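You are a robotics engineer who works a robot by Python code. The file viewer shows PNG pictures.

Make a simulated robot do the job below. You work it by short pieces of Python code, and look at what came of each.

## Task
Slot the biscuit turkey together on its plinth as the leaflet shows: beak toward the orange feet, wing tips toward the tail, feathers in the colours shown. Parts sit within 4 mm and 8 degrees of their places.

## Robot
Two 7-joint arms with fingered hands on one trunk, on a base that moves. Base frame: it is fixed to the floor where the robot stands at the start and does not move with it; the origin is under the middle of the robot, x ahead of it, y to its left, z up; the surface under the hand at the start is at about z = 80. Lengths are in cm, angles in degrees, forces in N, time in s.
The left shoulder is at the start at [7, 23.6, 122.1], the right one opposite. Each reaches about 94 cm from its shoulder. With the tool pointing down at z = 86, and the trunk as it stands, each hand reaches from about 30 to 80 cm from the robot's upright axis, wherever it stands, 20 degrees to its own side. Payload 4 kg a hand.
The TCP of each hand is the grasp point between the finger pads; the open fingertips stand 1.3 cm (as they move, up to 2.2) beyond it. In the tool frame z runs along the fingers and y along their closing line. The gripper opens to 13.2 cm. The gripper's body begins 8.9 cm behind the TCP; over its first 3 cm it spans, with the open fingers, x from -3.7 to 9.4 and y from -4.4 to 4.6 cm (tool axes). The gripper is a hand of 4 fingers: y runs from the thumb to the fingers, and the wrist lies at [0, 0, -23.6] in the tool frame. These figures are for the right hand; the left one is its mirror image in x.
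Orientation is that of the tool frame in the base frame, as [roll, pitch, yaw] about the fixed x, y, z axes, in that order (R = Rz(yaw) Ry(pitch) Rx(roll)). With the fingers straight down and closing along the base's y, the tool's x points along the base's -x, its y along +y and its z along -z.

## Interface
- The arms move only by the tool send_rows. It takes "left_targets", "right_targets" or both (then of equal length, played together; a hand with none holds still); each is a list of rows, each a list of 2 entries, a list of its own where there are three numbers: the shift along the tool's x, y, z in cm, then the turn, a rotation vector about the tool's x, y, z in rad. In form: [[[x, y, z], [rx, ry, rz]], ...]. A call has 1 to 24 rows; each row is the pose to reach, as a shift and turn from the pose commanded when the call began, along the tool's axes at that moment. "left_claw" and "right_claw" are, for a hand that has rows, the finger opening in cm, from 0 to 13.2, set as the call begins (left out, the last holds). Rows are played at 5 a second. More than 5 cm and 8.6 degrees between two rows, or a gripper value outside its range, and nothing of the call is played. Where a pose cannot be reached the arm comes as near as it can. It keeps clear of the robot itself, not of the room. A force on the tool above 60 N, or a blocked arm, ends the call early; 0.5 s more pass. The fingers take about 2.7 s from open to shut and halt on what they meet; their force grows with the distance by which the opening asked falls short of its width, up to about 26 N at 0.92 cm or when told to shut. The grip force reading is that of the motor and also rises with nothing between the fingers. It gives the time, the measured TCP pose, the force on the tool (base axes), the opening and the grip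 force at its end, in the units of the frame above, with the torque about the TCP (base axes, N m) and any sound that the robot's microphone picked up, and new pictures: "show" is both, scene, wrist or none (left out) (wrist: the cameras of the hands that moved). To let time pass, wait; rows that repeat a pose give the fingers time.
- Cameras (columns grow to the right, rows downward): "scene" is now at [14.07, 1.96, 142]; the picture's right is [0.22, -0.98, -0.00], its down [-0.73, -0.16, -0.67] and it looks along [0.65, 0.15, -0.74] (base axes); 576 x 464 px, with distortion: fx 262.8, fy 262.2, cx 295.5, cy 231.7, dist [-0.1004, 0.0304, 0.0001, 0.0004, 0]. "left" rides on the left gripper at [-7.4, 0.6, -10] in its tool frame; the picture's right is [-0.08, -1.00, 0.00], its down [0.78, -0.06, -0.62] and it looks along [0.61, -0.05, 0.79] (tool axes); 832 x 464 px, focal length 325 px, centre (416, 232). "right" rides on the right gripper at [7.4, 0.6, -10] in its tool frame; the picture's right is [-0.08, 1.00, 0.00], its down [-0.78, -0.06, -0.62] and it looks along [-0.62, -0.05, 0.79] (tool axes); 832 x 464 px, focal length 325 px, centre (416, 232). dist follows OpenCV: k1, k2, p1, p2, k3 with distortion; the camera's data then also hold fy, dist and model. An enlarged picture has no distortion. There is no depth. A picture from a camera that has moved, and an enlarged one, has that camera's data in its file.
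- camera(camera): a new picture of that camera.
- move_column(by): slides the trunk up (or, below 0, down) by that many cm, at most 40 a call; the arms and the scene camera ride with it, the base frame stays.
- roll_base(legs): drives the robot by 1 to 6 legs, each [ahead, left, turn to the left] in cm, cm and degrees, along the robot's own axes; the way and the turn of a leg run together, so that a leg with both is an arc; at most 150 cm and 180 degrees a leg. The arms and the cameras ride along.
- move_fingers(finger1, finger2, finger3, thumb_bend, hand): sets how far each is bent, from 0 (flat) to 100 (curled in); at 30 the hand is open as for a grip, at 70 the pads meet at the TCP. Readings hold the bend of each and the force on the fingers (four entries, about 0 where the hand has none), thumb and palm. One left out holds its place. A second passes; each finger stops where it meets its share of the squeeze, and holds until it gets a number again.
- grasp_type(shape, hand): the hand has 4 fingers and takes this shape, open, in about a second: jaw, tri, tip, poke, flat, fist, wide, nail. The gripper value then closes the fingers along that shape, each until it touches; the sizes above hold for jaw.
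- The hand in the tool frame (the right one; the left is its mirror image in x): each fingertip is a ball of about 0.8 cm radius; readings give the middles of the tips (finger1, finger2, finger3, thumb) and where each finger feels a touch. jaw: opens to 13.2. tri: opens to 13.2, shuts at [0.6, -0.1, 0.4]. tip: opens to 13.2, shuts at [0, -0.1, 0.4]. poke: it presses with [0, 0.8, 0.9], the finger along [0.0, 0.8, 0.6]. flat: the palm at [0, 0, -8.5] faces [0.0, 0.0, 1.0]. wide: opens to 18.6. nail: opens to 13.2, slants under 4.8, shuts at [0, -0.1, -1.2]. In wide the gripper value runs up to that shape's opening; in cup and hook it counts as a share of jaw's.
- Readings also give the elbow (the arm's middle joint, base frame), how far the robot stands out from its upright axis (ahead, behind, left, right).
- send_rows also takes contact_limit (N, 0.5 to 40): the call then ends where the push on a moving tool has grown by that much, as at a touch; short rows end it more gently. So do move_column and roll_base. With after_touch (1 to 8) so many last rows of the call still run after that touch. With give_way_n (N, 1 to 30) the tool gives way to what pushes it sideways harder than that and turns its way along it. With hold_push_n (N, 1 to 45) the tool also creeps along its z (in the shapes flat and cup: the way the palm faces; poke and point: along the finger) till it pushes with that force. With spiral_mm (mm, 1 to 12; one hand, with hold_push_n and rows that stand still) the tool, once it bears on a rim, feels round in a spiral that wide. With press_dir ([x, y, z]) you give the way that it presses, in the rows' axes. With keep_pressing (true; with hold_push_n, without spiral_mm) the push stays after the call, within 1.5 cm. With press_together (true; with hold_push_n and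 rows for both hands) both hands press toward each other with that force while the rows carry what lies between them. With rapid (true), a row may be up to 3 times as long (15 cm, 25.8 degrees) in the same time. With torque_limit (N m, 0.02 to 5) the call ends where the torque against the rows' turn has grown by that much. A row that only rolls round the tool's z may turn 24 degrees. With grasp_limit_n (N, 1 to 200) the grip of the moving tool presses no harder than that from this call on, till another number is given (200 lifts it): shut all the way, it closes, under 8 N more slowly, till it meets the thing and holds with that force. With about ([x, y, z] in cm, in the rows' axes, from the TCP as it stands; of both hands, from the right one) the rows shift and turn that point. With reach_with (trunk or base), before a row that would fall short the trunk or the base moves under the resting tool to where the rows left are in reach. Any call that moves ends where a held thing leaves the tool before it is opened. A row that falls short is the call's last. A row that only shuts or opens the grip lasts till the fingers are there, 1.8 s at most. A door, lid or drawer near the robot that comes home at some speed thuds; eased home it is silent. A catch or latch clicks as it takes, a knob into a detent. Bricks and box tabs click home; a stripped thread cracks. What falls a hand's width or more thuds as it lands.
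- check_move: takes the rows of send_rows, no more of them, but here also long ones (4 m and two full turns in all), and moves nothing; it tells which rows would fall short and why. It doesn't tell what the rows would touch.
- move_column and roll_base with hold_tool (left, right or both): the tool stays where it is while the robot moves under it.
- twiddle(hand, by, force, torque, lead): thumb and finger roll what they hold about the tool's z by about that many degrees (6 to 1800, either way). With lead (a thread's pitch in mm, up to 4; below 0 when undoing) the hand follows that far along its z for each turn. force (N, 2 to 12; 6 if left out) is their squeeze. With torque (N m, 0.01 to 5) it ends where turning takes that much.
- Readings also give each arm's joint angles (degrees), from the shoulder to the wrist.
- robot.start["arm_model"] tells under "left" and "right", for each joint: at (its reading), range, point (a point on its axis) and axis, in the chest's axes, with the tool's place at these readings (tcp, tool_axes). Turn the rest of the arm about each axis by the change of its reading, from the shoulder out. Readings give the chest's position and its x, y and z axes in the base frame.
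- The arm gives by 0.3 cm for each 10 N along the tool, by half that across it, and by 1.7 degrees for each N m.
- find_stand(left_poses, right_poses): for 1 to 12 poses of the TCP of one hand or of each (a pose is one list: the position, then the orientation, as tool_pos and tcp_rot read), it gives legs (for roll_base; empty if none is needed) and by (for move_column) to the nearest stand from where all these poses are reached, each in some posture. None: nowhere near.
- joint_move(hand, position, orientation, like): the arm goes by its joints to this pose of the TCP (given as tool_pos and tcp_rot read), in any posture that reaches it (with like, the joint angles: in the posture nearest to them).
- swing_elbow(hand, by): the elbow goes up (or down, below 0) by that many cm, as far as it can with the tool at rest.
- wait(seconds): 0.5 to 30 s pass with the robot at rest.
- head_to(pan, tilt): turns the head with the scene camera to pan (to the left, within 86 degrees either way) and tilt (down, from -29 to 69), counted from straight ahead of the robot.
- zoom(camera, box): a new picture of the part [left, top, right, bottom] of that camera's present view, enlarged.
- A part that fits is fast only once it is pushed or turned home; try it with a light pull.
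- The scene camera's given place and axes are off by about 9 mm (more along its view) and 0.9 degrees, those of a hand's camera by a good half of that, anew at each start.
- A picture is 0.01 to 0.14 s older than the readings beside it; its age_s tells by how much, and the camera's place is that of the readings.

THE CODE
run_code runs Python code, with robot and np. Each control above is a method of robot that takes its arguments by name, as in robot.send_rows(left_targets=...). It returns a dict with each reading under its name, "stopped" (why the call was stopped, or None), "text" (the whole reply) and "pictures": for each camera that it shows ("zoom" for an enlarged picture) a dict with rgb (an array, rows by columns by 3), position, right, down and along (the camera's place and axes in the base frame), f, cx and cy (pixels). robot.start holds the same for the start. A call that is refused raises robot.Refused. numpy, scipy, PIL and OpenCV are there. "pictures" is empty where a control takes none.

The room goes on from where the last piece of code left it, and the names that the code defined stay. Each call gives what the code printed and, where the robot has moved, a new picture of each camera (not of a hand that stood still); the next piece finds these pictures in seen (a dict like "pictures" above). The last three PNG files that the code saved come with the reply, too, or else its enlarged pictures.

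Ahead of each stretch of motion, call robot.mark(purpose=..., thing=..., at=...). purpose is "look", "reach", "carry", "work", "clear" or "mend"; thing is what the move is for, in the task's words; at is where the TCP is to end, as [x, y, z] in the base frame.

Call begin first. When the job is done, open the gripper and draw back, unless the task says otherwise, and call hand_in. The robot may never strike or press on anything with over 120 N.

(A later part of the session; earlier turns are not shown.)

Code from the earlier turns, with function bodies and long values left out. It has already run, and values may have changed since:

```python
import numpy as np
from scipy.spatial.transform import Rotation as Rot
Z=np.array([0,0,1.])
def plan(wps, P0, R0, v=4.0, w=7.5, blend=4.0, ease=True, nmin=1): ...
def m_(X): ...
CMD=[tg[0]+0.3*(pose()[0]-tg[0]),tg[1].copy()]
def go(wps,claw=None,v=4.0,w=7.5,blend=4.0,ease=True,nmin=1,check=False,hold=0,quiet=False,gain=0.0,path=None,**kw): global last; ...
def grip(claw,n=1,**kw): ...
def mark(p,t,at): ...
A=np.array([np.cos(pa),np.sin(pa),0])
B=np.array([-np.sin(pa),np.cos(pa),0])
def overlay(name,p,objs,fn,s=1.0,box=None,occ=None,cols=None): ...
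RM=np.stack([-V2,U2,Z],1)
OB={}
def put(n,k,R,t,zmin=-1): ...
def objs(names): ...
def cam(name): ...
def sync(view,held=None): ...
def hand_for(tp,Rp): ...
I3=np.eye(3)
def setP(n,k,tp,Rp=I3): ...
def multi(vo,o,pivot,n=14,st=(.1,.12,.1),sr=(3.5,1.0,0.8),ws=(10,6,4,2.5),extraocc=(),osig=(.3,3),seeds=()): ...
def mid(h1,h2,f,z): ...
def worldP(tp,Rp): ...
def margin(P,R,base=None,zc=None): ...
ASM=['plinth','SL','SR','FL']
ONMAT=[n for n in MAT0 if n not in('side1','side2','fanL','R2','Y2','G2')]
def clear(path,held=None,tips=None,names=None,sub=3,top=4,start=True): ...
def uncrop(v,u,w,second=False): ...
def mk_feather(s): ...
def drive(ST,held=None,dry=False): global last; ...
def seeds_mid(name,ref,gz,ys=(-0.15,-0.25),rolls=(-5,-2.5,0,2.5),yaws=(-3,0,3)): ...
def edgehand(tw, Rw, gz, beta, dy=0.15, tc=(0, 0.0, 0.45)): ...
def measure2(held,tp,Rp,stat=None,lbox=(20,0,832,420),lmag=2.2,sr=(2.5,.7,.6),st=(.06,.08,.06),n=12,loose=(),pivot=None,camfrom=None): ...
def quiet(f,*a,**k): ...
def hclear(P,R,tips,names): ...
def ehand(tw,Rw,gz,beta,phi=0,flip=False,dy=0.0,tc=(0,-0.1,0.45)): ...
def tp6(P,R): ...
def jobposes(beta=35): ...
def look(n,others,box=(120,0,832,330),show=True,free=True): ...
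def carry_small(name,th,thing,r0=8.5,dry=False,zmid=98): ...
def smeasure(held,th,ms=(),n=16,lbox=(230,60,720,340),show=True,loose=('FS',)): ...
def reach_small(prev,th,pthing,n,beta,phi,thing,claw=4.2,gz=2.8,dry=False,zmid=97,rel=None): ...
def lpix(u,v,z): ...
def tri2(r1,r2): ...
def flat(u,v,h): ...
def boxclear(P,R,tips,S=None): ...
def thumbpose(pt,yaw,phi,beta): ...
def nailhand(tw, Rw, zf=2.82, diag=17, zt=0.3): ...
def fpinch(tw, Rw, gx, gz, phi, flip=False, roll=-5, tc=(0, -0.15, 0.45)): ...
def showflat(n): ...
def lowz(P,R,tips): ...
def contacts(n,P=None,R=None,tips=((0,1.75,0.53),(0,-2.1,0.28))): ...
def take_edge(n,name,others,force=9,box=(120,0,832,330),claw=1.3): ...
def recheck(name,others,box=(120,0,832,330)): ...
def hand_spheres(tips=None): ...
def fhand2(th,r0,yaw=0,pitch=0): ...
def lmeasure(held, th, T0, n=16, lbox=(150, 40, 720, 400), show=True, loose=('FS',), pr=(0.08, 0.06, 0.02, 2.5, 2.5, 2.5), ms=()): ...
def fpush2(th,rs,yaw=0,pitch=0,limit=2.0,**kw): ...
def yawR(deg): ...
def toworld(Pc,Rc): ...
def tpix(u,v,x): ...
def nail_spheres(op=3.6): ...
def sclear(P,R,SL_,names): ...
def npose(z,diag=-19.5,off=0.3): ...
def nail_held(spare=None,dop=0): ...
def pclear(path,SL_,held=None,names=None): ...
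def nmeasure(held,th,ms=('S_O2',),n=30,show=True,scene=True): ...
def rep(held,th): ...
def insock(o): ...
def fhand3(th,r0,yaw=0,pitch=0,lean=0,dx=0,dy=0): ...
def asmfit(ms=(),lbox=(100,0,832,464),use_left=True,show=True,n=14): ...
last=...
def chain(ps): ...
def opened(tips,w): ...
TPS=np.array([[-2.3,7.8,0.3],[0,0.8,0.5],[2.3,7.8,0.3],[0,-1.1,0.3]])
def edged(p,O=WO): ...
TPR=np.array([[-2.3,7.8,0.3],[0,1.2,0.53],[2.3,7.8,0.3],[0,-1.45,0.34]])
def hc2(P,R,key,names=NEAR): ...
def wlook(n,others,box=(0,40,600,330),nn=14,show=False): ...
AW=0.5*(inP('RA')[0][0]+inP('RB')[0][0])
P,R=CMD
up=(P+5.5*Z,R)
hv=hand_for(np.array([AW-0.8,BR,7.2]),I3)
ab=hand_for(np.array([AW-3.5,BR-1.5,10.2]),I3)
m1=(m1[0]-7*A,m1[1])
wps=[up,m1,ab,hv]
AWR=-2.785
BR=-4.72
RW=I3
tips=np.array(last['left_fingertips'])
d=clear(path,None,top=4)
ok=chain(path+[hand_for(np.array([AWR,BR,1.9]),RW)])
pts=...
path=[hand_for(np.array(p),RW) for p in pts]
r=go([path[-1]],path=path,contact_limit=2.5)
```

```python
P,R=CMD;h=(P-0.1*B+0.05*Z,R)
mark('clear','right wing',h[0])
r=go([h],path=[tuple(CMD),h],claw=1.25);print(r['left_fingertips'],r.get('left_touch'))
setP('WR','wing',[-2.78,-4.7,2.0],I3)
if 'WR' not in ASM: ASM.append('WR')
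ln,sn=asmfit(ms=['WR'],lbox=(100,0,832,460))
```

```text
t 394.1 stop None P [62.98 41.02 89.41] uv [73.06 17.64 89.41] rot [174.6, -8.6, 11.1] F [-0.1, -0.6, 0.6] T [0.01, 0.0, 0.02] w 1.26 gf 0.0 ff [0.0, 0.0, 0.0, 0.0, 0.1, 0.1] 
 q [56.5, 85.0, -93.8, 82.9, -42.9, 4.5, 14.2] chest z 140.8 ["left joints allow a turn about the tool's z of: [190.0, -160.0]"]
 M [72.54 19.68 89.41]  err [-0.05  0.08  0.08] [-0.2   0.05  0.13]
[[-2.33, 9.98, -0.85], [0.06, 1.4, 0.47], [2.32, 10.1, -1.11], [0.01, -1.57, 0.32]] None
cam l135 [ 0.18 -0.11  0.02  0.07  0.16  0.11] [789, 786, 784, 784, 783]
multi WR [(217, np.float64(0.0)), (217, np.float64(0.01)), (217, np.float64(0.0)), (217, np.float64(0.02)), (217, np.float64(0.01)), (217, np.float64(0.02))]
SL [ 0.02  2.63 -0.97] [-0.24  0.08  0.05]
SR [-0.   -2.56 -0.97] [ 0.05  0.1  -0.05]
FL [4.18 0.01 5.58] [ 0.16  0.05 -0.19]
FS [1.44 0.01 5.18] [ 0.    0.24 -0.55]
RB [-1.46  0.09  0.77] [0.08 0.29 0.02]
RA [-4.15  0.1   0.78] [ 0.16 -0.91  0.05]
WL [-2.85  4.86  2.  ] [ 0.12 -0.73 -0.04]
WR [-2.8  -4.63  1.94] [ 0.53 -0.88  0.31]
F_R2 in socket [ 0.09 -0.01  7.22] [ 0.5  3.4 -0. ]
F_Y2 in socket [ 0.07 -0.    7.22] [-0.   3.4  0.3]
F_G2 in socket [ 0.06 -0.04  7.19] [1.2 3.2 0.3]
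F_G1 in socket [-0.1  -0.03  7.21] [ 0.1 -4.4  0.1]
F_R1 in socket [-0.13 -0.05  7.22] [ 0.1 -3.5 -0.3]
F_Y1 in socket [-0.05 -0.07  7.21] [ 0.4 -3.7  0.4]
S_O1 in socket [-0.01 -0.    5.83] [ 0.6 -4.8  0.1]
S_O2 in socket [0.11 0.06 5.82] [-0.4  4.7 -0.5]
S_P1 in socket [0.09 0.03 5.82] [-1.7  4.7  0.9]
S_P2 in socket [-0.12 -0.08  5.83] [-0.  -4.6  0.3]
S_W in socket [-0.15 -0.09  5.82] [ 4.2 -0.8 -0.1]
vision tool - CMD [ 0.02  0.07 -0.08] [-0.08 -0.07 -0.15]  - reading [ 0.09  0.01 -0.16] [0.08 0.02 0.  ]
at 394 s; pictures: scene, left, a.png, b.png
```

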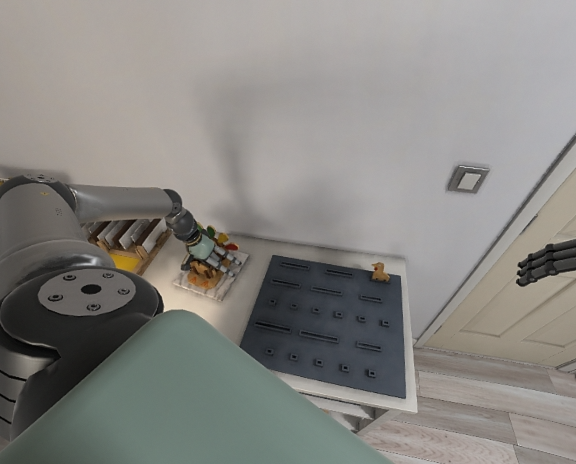

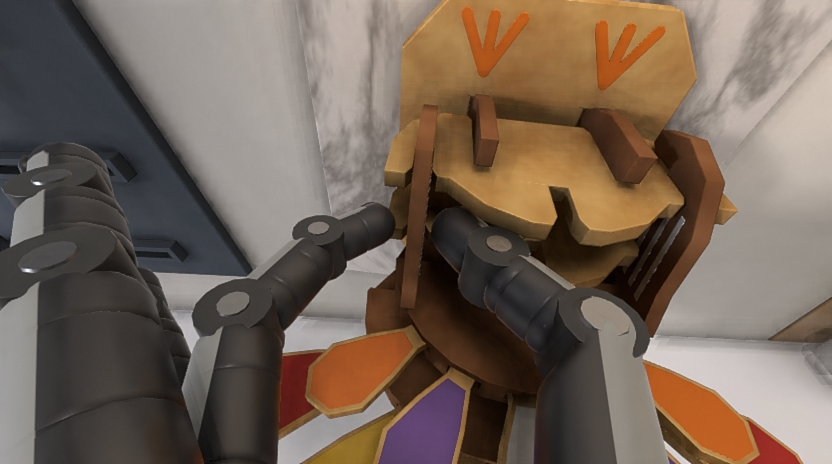

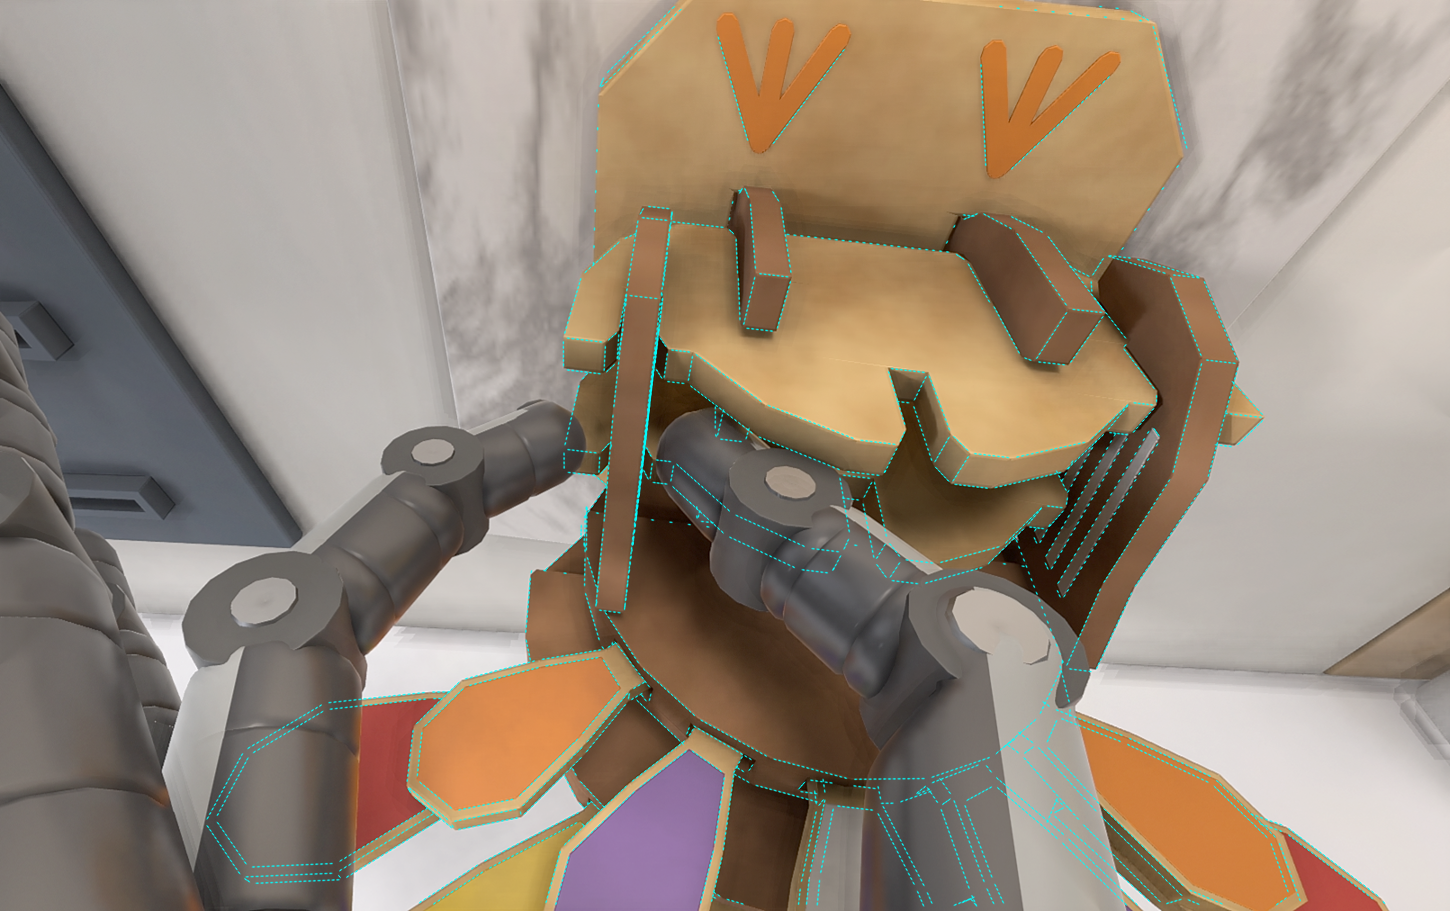

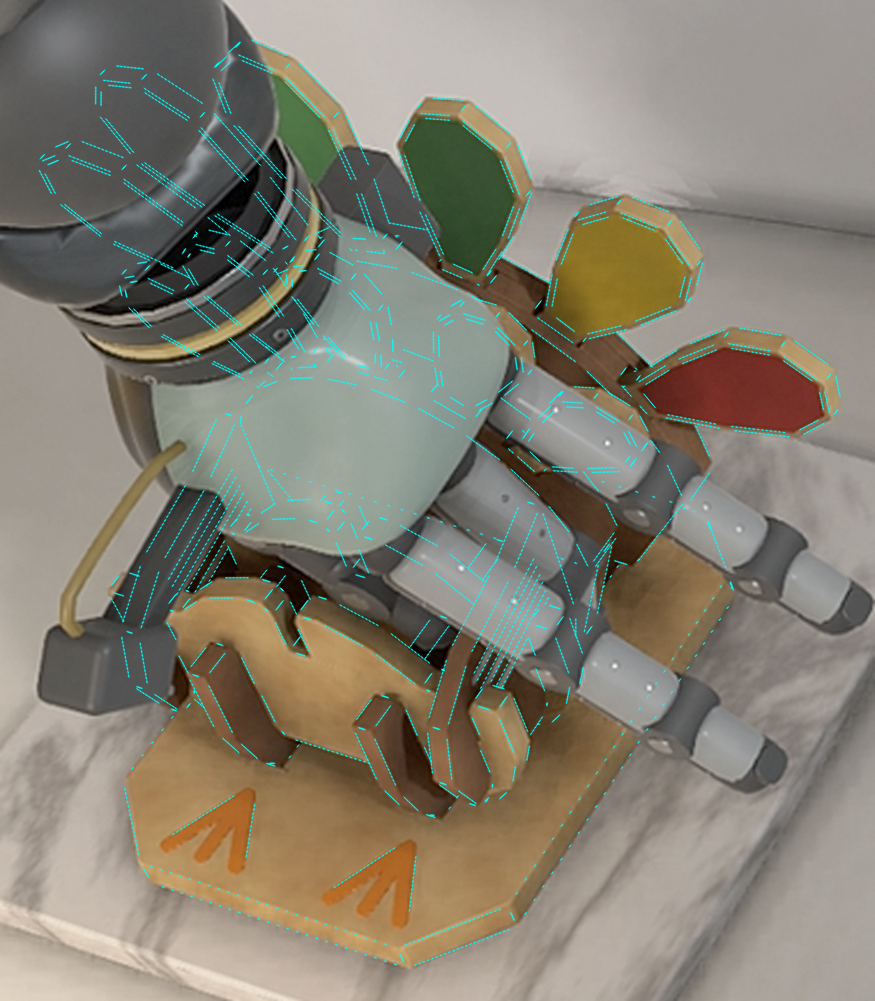

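```python
GH=(-1.25,5.75);PHH=28
g=fpinch(OB['head']['t'],OB['head']['R'],*GH,PHH);pre=(g[0]-2.6*g[1][:,2],g[1]);ab=(g[0]-8*g[1][:,2]+1.0*Z,g[1])
P,R=CMD;b1=(P+2.8*Z-0.15*A-0.03*B,R);b2=(P+7*Z-5.5*A-1.5*B,R)
tips=np.array(last['left_fingertips'])
TO36=np.array([[-2.3,10.3,-1.2],[0,2.6,0.55],[2.3,10.3,-1.2],[0,-2.8,0.37]])
p1=plan([b1,b2],*CMD,4.0,7.5,2.0);m1=mid(b2,ab,0.35,97.5);m1=(m1[0]-4*A,m1[1]);p2=plan([m1,ab,pre],*b2,4.0,7.5,3);print(len(p1),len(p2))
print([m_(p[0]) for p in (b2,m1,ab,pre,g)])
clear(p1,tips=tips,start=False,top=5);clear([b2]+p2+[g],tips=TO36,start=False,top=6)
hs=[fpinch(*worldP(np.array([-2.8,0.09,z_]),I3),*GH,PHH) for z_ in (11.5,8.8,6,3.56)]
print([hclear(*h,TPS,ASM) for h in hs],hclear(*hs[-1],TO36,ASM))
print(chain([b1,b2,m1,ab,pre,g,(g[0]+5*Z,g[1]),mid(g,hs[0],.6,99)]+hs),margin(*g))
```

```text
4 18
[array([66.99, 18.83, 96.25]), array([69.03,  0.69, 97.5 ]), array([ 84.15, -34.36,  95.13]), array([ 83.68, -36.86,  89.37]), array([ 83.46, -38.07,  87.07])]
clear: ['WR 0.45 f4.0@0.0', 'RB 0.52 nail4@0.0', 'RA 0.74 f4.0@0.0', 'SR 1.66 nail4@0.0', 'S_W 2.30 palm@0.0']
clear: ['head 1.27 f2.0@17.0', 'RA 5.97 nail4@0.0', 'WR 6.42 nail4@1.3', 'S_O2 6.89 f4.0@2.7', 'SR 7.31 nail4@0.0', 'S_P1 7.39 f4.1@2.3']
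[(4.17, 'S_W', 'nail4'), (3.93, 'S_W', 'nail2'), (3.0, 'RA', 'nail2'), (0.56, 'RA', 'nail2')] (0.93, 'RA', 'nail4')
every row is in reach 10
at 394 s; pictures: scene
```

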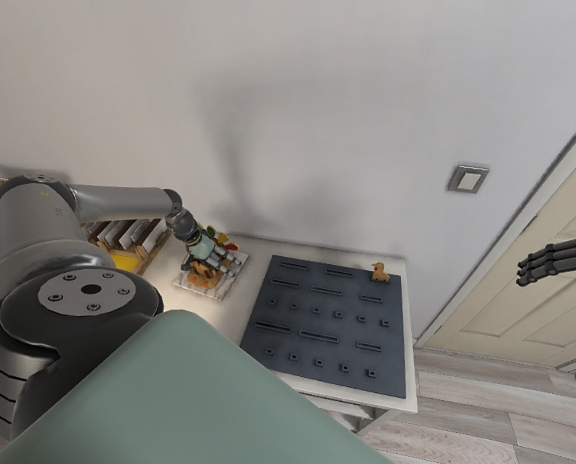

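```python
GH=(-1.4,6.1)
g=fpinch(OB['head']['t'],OB['head']['R'],*GH,PHH);pre=(g[0]-2.4*g[1][:,2],g[1]);ab=(g[0]-7.5*g[1][:,2]+1.0*Z,g[1])
m1=mid(b2,ab,0.35,97.5);m1=(m1[0]-4*A,m1[1]);wps=[m1,ab,pre];p2=plan(wps,*b2,4.0,7.5,3)
d=clear([b2]+p2+[g],tips=TO36,start=False,top=4);ok=chain(p1[-1:]+p2+[g]);print(ok)
if d>1 and ok.startswith('every'):
    mark('clear','right wing',b2[0]);r=go([b1,b2],blend=2.0,quiet=True);print(r['stopped'],r['left_contact_force'])
    mark('reach','head',g[0]);r=go(wps,claw=3.6,blend=3);print(r['left_fingertips'])
    ln=wlook('head',[],box=(250,40,620,440),nn=16,show=True)
```

```text
clear: ['head 1.28 f2.0@16.0', 'RA 5.97 nail4@0.0', 'WR 6.43 nail4@1.3', 'S_O2 6.90 f4.0@2.3']
every row is in reach
None [0.3, 0.6, 0.6]
t 400.0 stop None P [90.59 -9.17 89.57] uv [ 82.33 -38.88  89.57] rot [174.9, -27.9, -71.9] F [-0.8, -0.3, 0.3] T [-0.01, 0.01, 0.0] w 3.57 gf 0.1 ff [0.1, 0.1, 0.0, 0.1, 0.0, 0.0] 
 q [72.7, 9.4, -113.7, 23.1, -43.4, 38.7, -38.3] chest z 140.73 ["left joints allow a turn about the tool's z of: [170.0, -210.0]"]
 M [ 83.39 -36.57  89.57]  err [-0.28  0.24  0.03] [-0.03  0.19 -0.19]
[[-2.35, 10.26, -1.23], [-0.02, 2.58, 0.52], [2.32, 10.1, -1.11], [-0.06, -2.77, 0.31]]
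[(154, [0.09, -0.06, 0.03, -0.05, 0.01, -0.56]), (153, [0.09, -0.04, 0.05, 0.02, 0.03, -0.57]), (153, [0.08, -0.04, 0.05, 0.02, 0.03, -0.56])]
vision tool - CMD [-0.32  0.09 -0.02] [-0.27  0.09 -0.47]  - reading [ 0.02 -0.05 -0.05] [-0.07  0.02 -0.65]
tips in part [[-2.82, -2.79, 8.33], [-2.69, 2.55, 8.07]] closed centre [-2.71 -0.06  8.21]
at 400 s; pictures: scene, left, a.png
```

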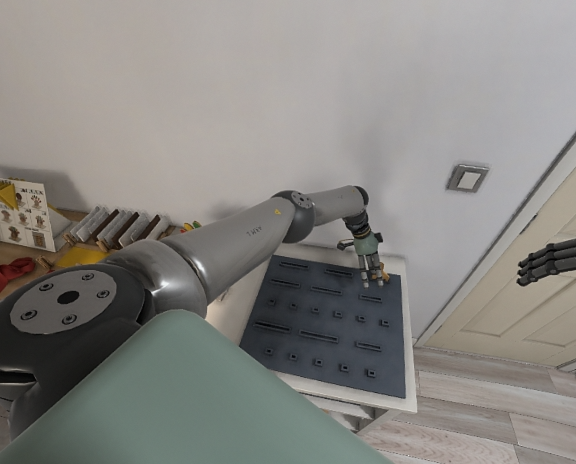

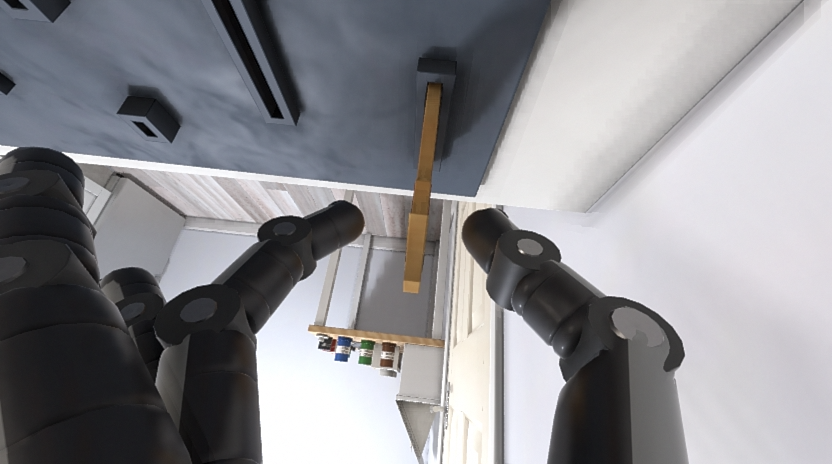

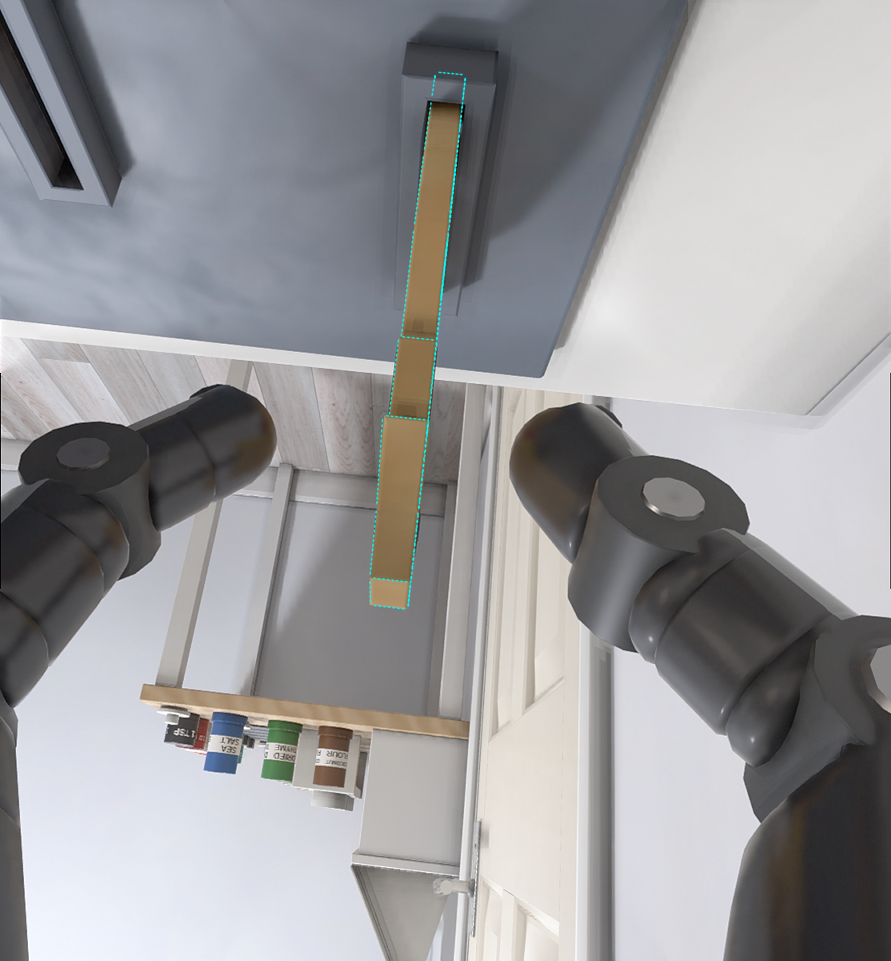

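```python
g=fpinch(OB['head']['t'],OB['head']['R'],*GH,PHH)
print(m_(g[0]-CMD[0]));ok=chain([g]);print(ok)
if ok.startswith('every'):
    r=go([g],claw=2.0,v=1.4);print(r['left_fingertips'])
    ln=wlook('head',[],box=(250,40,620,460),nn=16)
```

```text
[ 0.07 -1.29 -2.09]
every row is in reach
t 401.9 stop None P [ 91.04 -10.28  87.44] uv [ 82.39 -40.08  87.44] rot [175.2, -27.6, -71.8] F [0.5, 0.0, 0.3] T [-0.01, 0.0, 0.02] w 1.99 gf 0.0 ff [0.0, 0.0, 0.1, 0.0, 0.2, 0.1] 
 q [69.5, 3.2, -126.3, 13.6, -31.5, 47.7, -26.4] chest z 140.73 ["left joints allow a turn about the tool's z of: [170.0, -190.0]"]
 M [ 83.47 -37.76  87.44]  err [0.02 0.16 0.01] [ 0.32 -0.1  -0.31]
[[-2.3, 9.91, -0.93], [0.01, 1.85, 0.49], [2.25, 10.37, -1.24], [0.0, -2.04, 0.37]]
[(175, [0.12, -0.03, 0.12, -0.05, -0.03, -0.7]), (164, [0.11, -0.03, 0.13, 0.03, -0.01, -0.63]), (161, [0.01, -0.07, 0.12, -0.04, -0.03, 0.05])]
vision tool - CMD [ 0.04 -0.06  0.1 ] [ 0.05 -0.19 -0.11]  - reading [ 0.08 -0.21  0.09] [-0.11 -0.1  -0.53]
tips in part [[-1.39, -1.97, 6.32], [-1.29, 1.91, 6.13]] closed centre [-1.35  0.03  6.23]
at 402 s; pictures: scene, left, z.png
```

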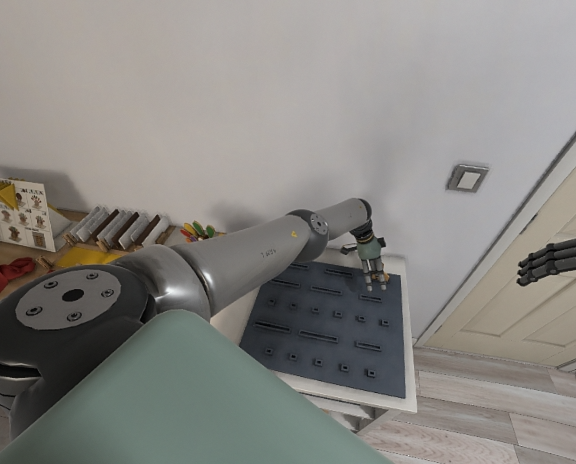

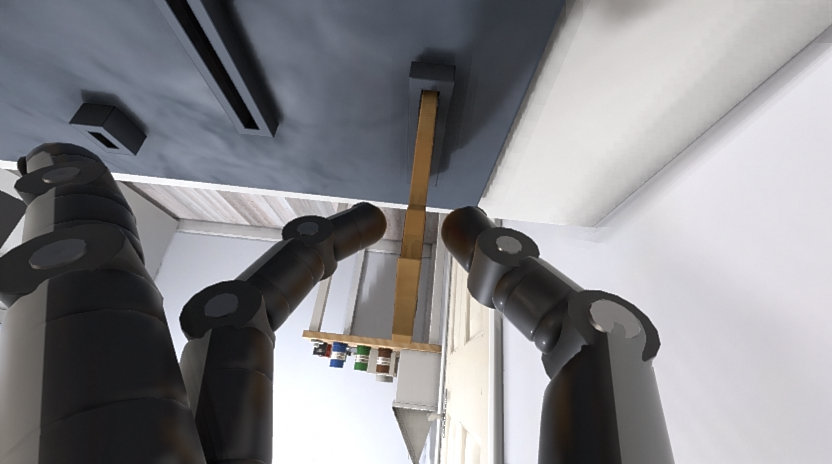

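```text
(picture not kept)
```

```python
r=grip(0,grasp_limit_n=12);print(r['left_fingertips'],r.get('left_touch'),r['left_bend'])
put('HD','head',OB['head']['R'],OB['head']['t'])
ln=wlook('HD',[],box=(250,40,620,460),nn=12);sync(ln,'HD')
multi({ln:['HD']},'HD',[-1.4,0,6.2],n=14,sr=(2,.4,1.5),st=(.04,.08,.03),osig=(.08,3));sync(ln,'HD')
print(m_(OB['HD']['t']),np.degrees(Rot.from_matrix(RM.T@OB['HD']['R']).as_rotvec()))
tips=np.array(last['left_fingertips']);print('tips in head',np.round((CMD[0]+tips@CMD[1].T-OB['HD']['t'])@OB['HD']['R'],2)[[1,3]])
overlay(ln,cam(ln),objs(['HD']),'a.png',0.6)
if 'head' in ONMAT: ONMAT.remove('head')
AH=-2.81;BH=0.095
P,R=CMD;up=(P+5.5*Z,R);hv=hand_for(np.array([AH-0.4,BH,8.9]),I3);ab=hand_for(np.array([AH-3.5,BH-2,12.0]),I3)
m1=mid(up,ab,0.6,100);m1=(m1[0]-8*A,m1[1])
print([m_(p[0]) for p in (up,m1,ab,hv)])
wps=[up,m1,ab,hv];path=plan(wps,*CMD,4.0,7.5,3);print(len(path))
d=clear(path[1:],'HD',tips=TPS,top=7,start=False)
ok=chain(path[:22]+[hv,hand_for(np.array([AH,BH,3.4]),I3)]);print(ok)
print(np.round([m_(p[0]-P) for p in path[:5]],2))
```

```text
t 403.2 stop None P [ 91.12 -10.55  87.61] uv [ 82.37 -40.36  87.61] rot [175.2, -27.6, -71.8] F [-0.6, 0.8, 0.3] T [0.01, -0.01, 0.03] w 0.1 gf 12.0 ff [0.0, 8.9, 0.0, 0.0, 8.8, 0.0] 
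 q [69.5, 3.1, -126.6, 13.6, -31.3, 47.8, -26.1] chest z 140.73 ["left joints allow a turn about the tool's z of: [170.0, -190.0]"]
 M [ 83.47 -38.05  87.61]  err [-0.01 -0.06  0.08] [ 0.19 -0.1  -0.5 ]
[[-2.3, 9.91, -0.93], [-0.04, 0.8, 0.42], [2.28, 9.85, -0.91], [0.0, -1.04, 0.48]] [None, [-0.01, 0.4, 0.49], None, [-0.03, -0.37, 0.38]] [5.0, 70.0, 6.0, 69.0]
[(264, [0.09, -0.01, -0.11, -0.56, 0.31, -0.31]), (264, [0.09, -0.01, -0.11, -0.56, 0.31, -0.31]), (264, [0.09, -0.01, -0.11, -0.56, 0.31, -0.31])]
vision tool - CMD [ 0.1  -0.07  0.02] [-0.38  0.33  0.38]  - reading [ 0.1  -0.01 -0.06] [-0.49  0.23 -0.15]
tips in part [[-1.32, -0.85, 6.31], [-1.19, 0.98, 6.12]] closed centre [-1.25  0.1   6.25]
vision tool - CMD [0. 0. 0.] [0. 0. 0.]  - reading [ 0.1  -0.01 -0.06] [-0.49  0.23 -0.15]
in tool [-1.86 -0.6   6.5 ] up [ 0.47  0.08 -0.88] x [ 0.88 -0.04  0.47]
multi HD [(266, np.float64(0.0)), (266, np.float64(0.01)), (266, np.float64(0.01)), (266, np.float64(0.02)), (266, np.float64(0.02)), (266, np.float64(0.02))]
vision tool - CMD [0. 0. 0.] [0. 0. 0.]  - reading [ 0.1  -0.01 -0.06] [-0.49  0.23 -0.15]
in tool [-1.93 -0.6   6.48] up [ 0.48  0.08 -0.87] x [ 0.88 -0.04  0.48]
[ 83.57 -39.44  80.9 ] [ 0.05  0.59 -0.04]
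tips in head [[-1.28 -0.85  6.32]
 [-1.15  0.98  6.13]]
[array([ 83.56, -38.09,  93.05]), array([ 66.27,  -0.4 , 100.  ]), array([ 67.98,  23.11, 100.98]), array([71.3 , 24.72, 97.88])]
21
clear: ['FS 1.21 held@19.0', 'RA 1.32 held@19.0', 'RB 1.33 held@19.0', 'S_W 1.53 held@19.0', 'S_P2 1.82 held@19.0', 'S_P1 1.90 held@19.0', 'S_O1 2.85 held@19.0']
every row is in reach
[[ 0.    0.    1.4 ]
 [-0.13  0.27  4.51]
 [-1.51  3.28  6.11]
 [-3.09  6.73  6.74]
 [-4.67 10.19  7.38]]
at 403 s; pictures: scene, left, z.png, a.png
```

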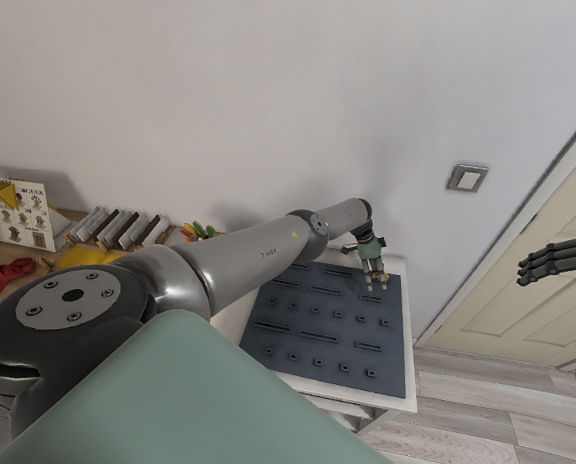

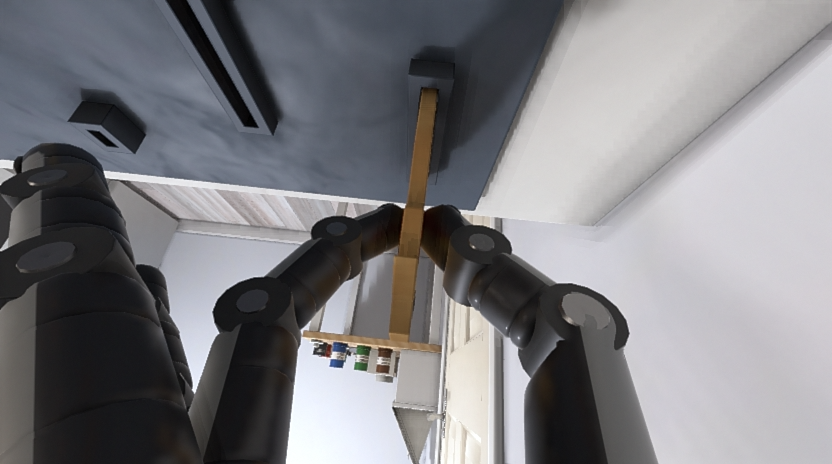

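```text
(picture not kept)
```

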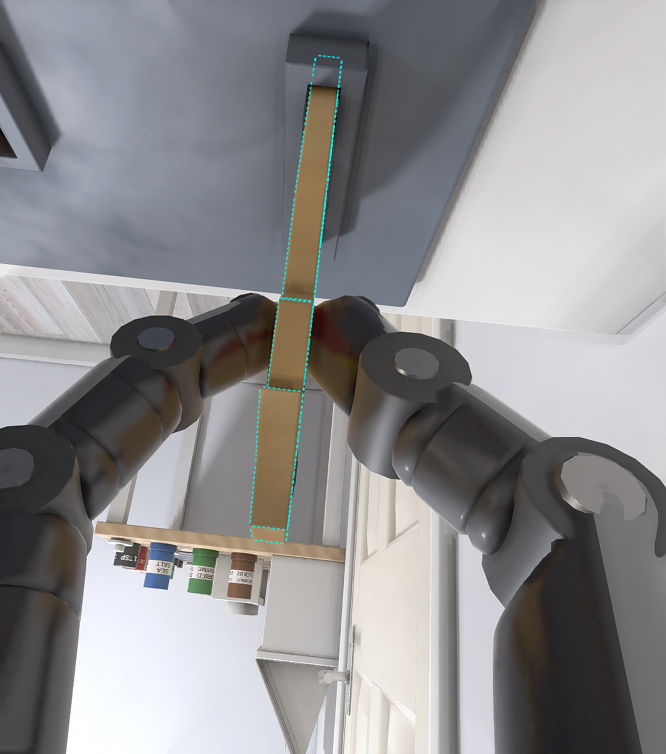

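```python
if d>0.9 and ok.startswith('every'):
    mark('carry','head',hv[0]);r=go(wps,blend=3);print(r['left_fingertips'],r.get('left_touch'))
    ln,sn=measure2('HD',None,I3,loose=['RA','RB'],sr=(3,1,2),n=16,lbox=(20,0,832,460))
```

```text
t 408.8 stop None P [60.04 45.31 98.24] uv [71.72 22.67 98.24] rot [175.1, -29.0, 11.7] F [-0.5, -0.3, -0.5] T [0.01, 0.03, 0.01] w 0.14 gf 12.0 ff [0.0, 11.0, 0.1, 0.1, 10.8, 0.1] 
 q [73.8, 108.8, -109.3, 101.5, -25.4, -0.1, 5.7] chest z 140.55 ["left joints allow a turn about the tool's z of: [180.0, -200.0]"]
 M [71.06 24.66 98.24]  err [-0.24 -0.05  0.36] [ 0.6   0.41 -0.42]
[[-2.32, 8.9, -0.13], [-0.04, 0.8, 0.42], [2.25, 8.05, 0.34], [0.0, -1.03, 0.4]] [None, [0.01, 0.31, 0.44], None, [0.03, -0.31, 0.43]]
cam l139 [ 0.15 -0.03 -0.17 -0.09 -0.15 -0.13] [1042, 1042, 1042, 1042, 1042]
multi HD [(179, np.float64(0.0)), (174, np.float64(0.04)), (174, np.float64(0.13)), (174, np.float64(0.13)), (173, np.float64(0.05)), (172, np.float64(0.05))]
held in plinth [-3.09  0.07  9.24] rot [ 0.33 -0.78  0.74]
RA [-4.18  0.07  0.74] [-0.13 -0.21 -0.09]
RB [-1.39  0.06  0.75] [-0.19 -0.21 -0.14]
vision tool - CMD [-0.04 -0.08  0.35] [ 0.32 -0.61  0.49]  - reading [ 0.18  0.04 -0.01] [-0.05 -0.31 -0.2 ]
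in tool [-1.85 -0.62  6.55] up [ 0.48  0.08 -0.88] x [ 0.88 -0.04  0.47]
at 409 s; pictures: scene, left, a.png, b.png
```

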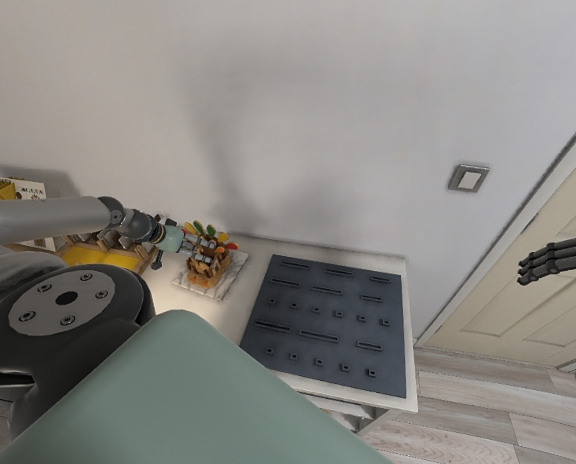

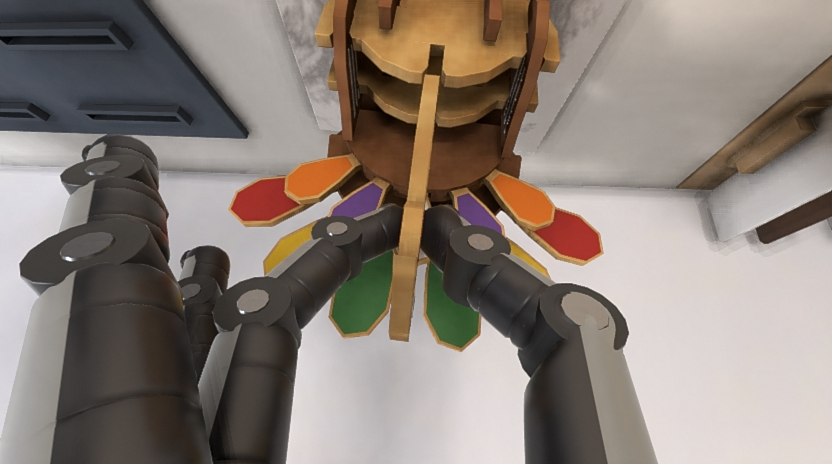

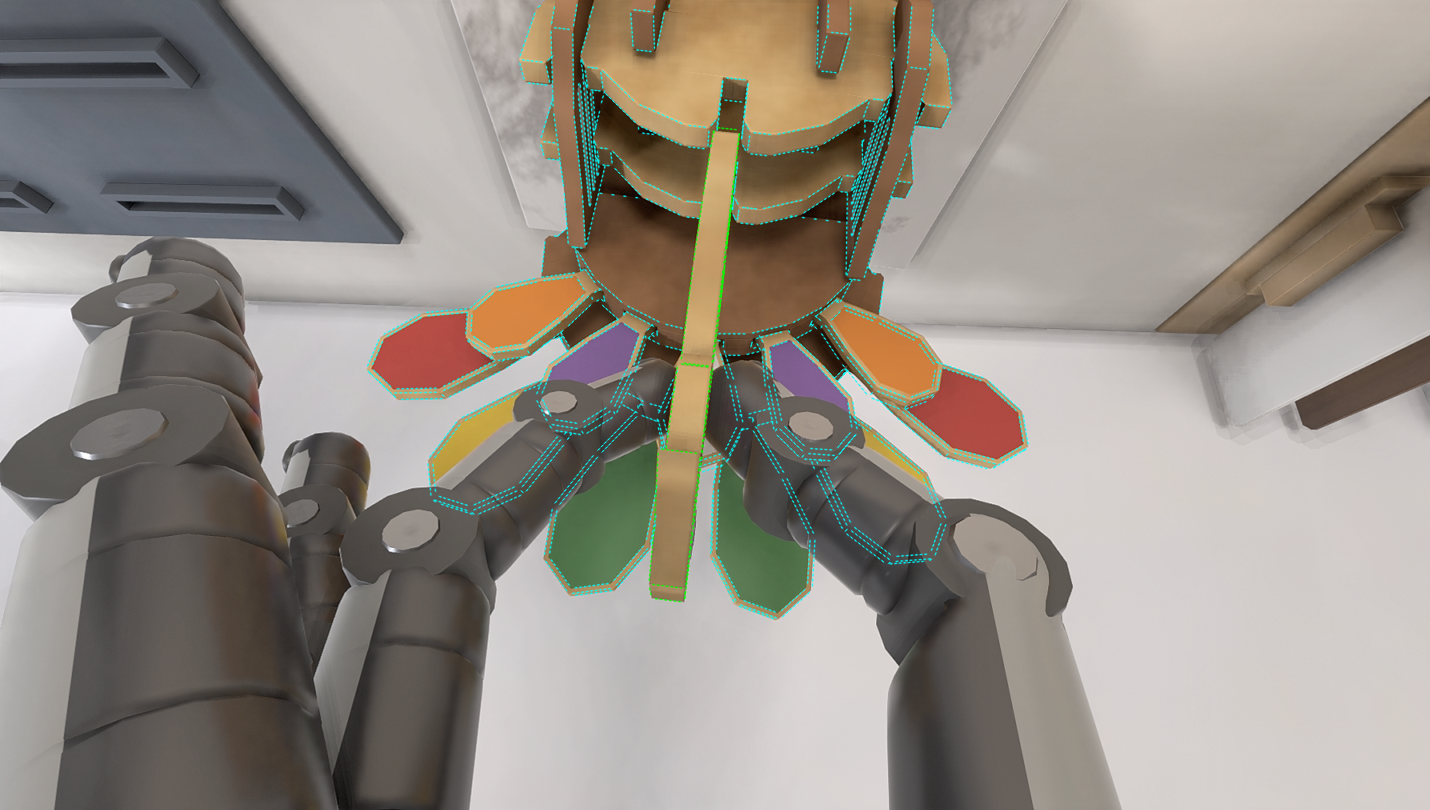

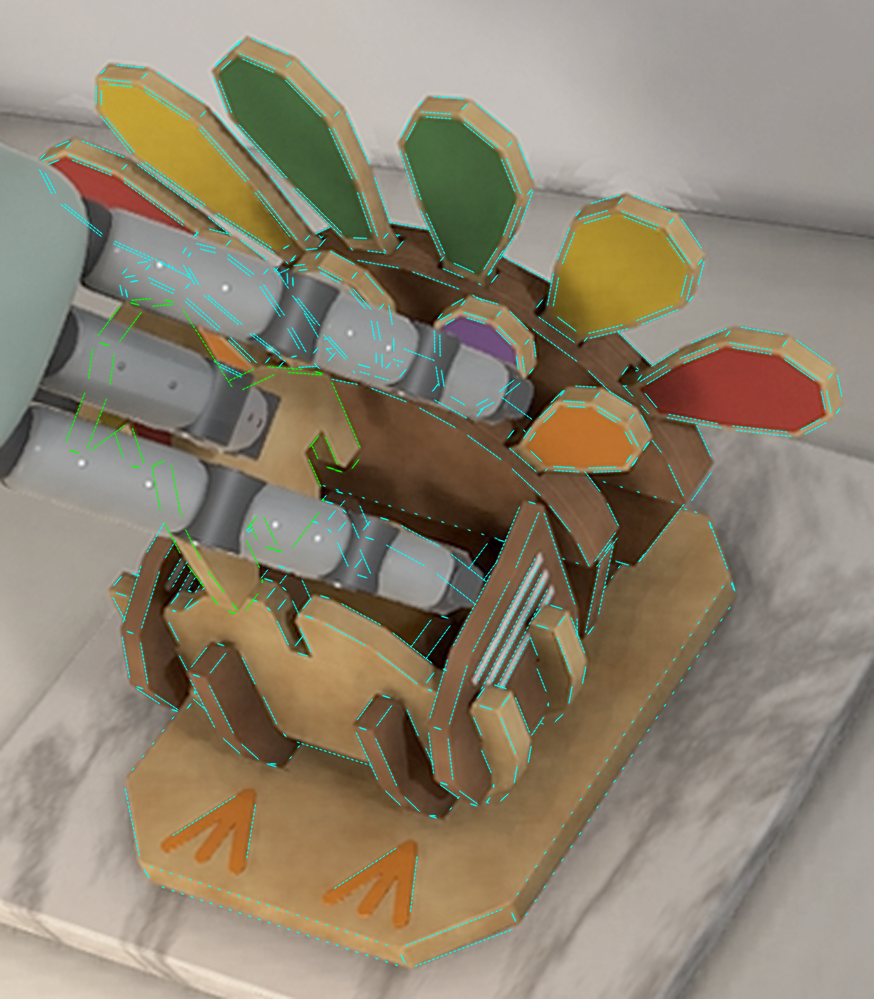

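```python
AH=-2.805;BH=0.08
tips=np.array(last['left_fingertips'])
for z_ in (8,6,4.5,3.55):
    h=hand_for(np.array([AH,BH,z_]),I3);print(z_,hclear(*h,tips,ASM),hclear(*h,TPS,ASM))
pts=[(-2.97,0.07,9.0),(-2.88,0.07,8.6),(-2.85,0.07,8.15),(-2.85,0.07,7.75),(-2.85,0.07,7.35),(-2.85,0.07,6.9),(-2.85,0.07,6.45),(-2.85,0.07,6.1)]
path=[hand_for(np.array(p),I3) for p in pts]
d=clear(path,None,top=4);clear(path,'HD',top=4)
ok=chain(path+[hand_for(np.array([AH,BH,3.4]),I3)]);print(ok)
if d>0.4 and ok.startswith('every'):
    mark('work','head',hand_for(np.array([AH,BH,3.55]),I3)[0])
    r=go([path[-1]],path=path,contact_limit=2)
    ln,sn=measure2('HD',None,I3,loose=['RA','RB'],sr=(2,1,1.5),n=8,lbox=(20,0,832,460))
```

```text
8 (3.98, 'S_W', 'nail4') (3.99, 'S_W', 'nail2')
6 (3.48, 'RA', 'nail4') (3.42, 'S_O2', 'f3.0')
4.5 (1.98, 'RA', 'nail4') (2.05, 'RA', 'nail2')
3.55 (1.03, 'RA', 'nail4') (1.1, 'RA', 'nail2')
clear: ['S_O2 3.57 f3.0@8.0', 'RA 3.58 nail4@8.0', 'S_P1 3.98 f3.0@8.0', 'FS 3.99 nail4@8.0']
clear: ['RA 0.04 held@7.7', 'RB 0.04 held@7.7', 'FS 0.84 held@8.0', 'S_W 1.22 held@2.0']
every row is in reach
t 411.5 stop None P [60.01 45.22 95.21] uv [71.66 22.59 95.21] rot [174.7, -28.1, 11.1] F [0.0, 0.1, 0.0] T [0.02, 0.03, -0.01] w 0.14 gf 12.3 ff [0.1, 10.8, 0.0, 0.0, 10.9, 0.0] 
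 q [72.2, 104.8, -113.3, 97.8, -20.5, 1.3, 6.1] chest z 140.55 ["left joints allow a turn about the tool's z of: [180.0, -200.0]"]
 M [71.   24.59 95.21]  err [-0.57 -0.07  0.1 ] [ 0.14 -0.39 -0.12]
cam l140 [ 0.22  0.08 -0.11 -0.07 -0.01 -0.17] [1055, 1055, 1055, 1055, 1054]
multi HD [(181, np.float64(0.0)), (180, np.float64(0.0)), (180, np.float64(0.0)), (179, np.float64(0.01)), (179, np.float64(0.03)), (176, np.float64(0.05))]
held in plinth [-3.    0.03  6.1 ] rot [0.46 0.01 0.1 ]
RA [-4.18  0.06  0.74] [-0.26 -0.24 -0.18]
RB [-1.38  0.07  0.74] [-0.17 -0.35 -0.26]
vision tool - CMD [-0.15 -0.12  0.  ] [-0.12  0.13 -0.17]  - reading [ 0.37  0.13 -0.09] [-0.12 -0.28 -0.31]
in tool [-1.82 -0.69  6.56] up [ 0.47  0.09 -0.88] x [ 0.88 -0.05  0.47]
at 412 s; pictures: scene, left, a.png, b.png
```

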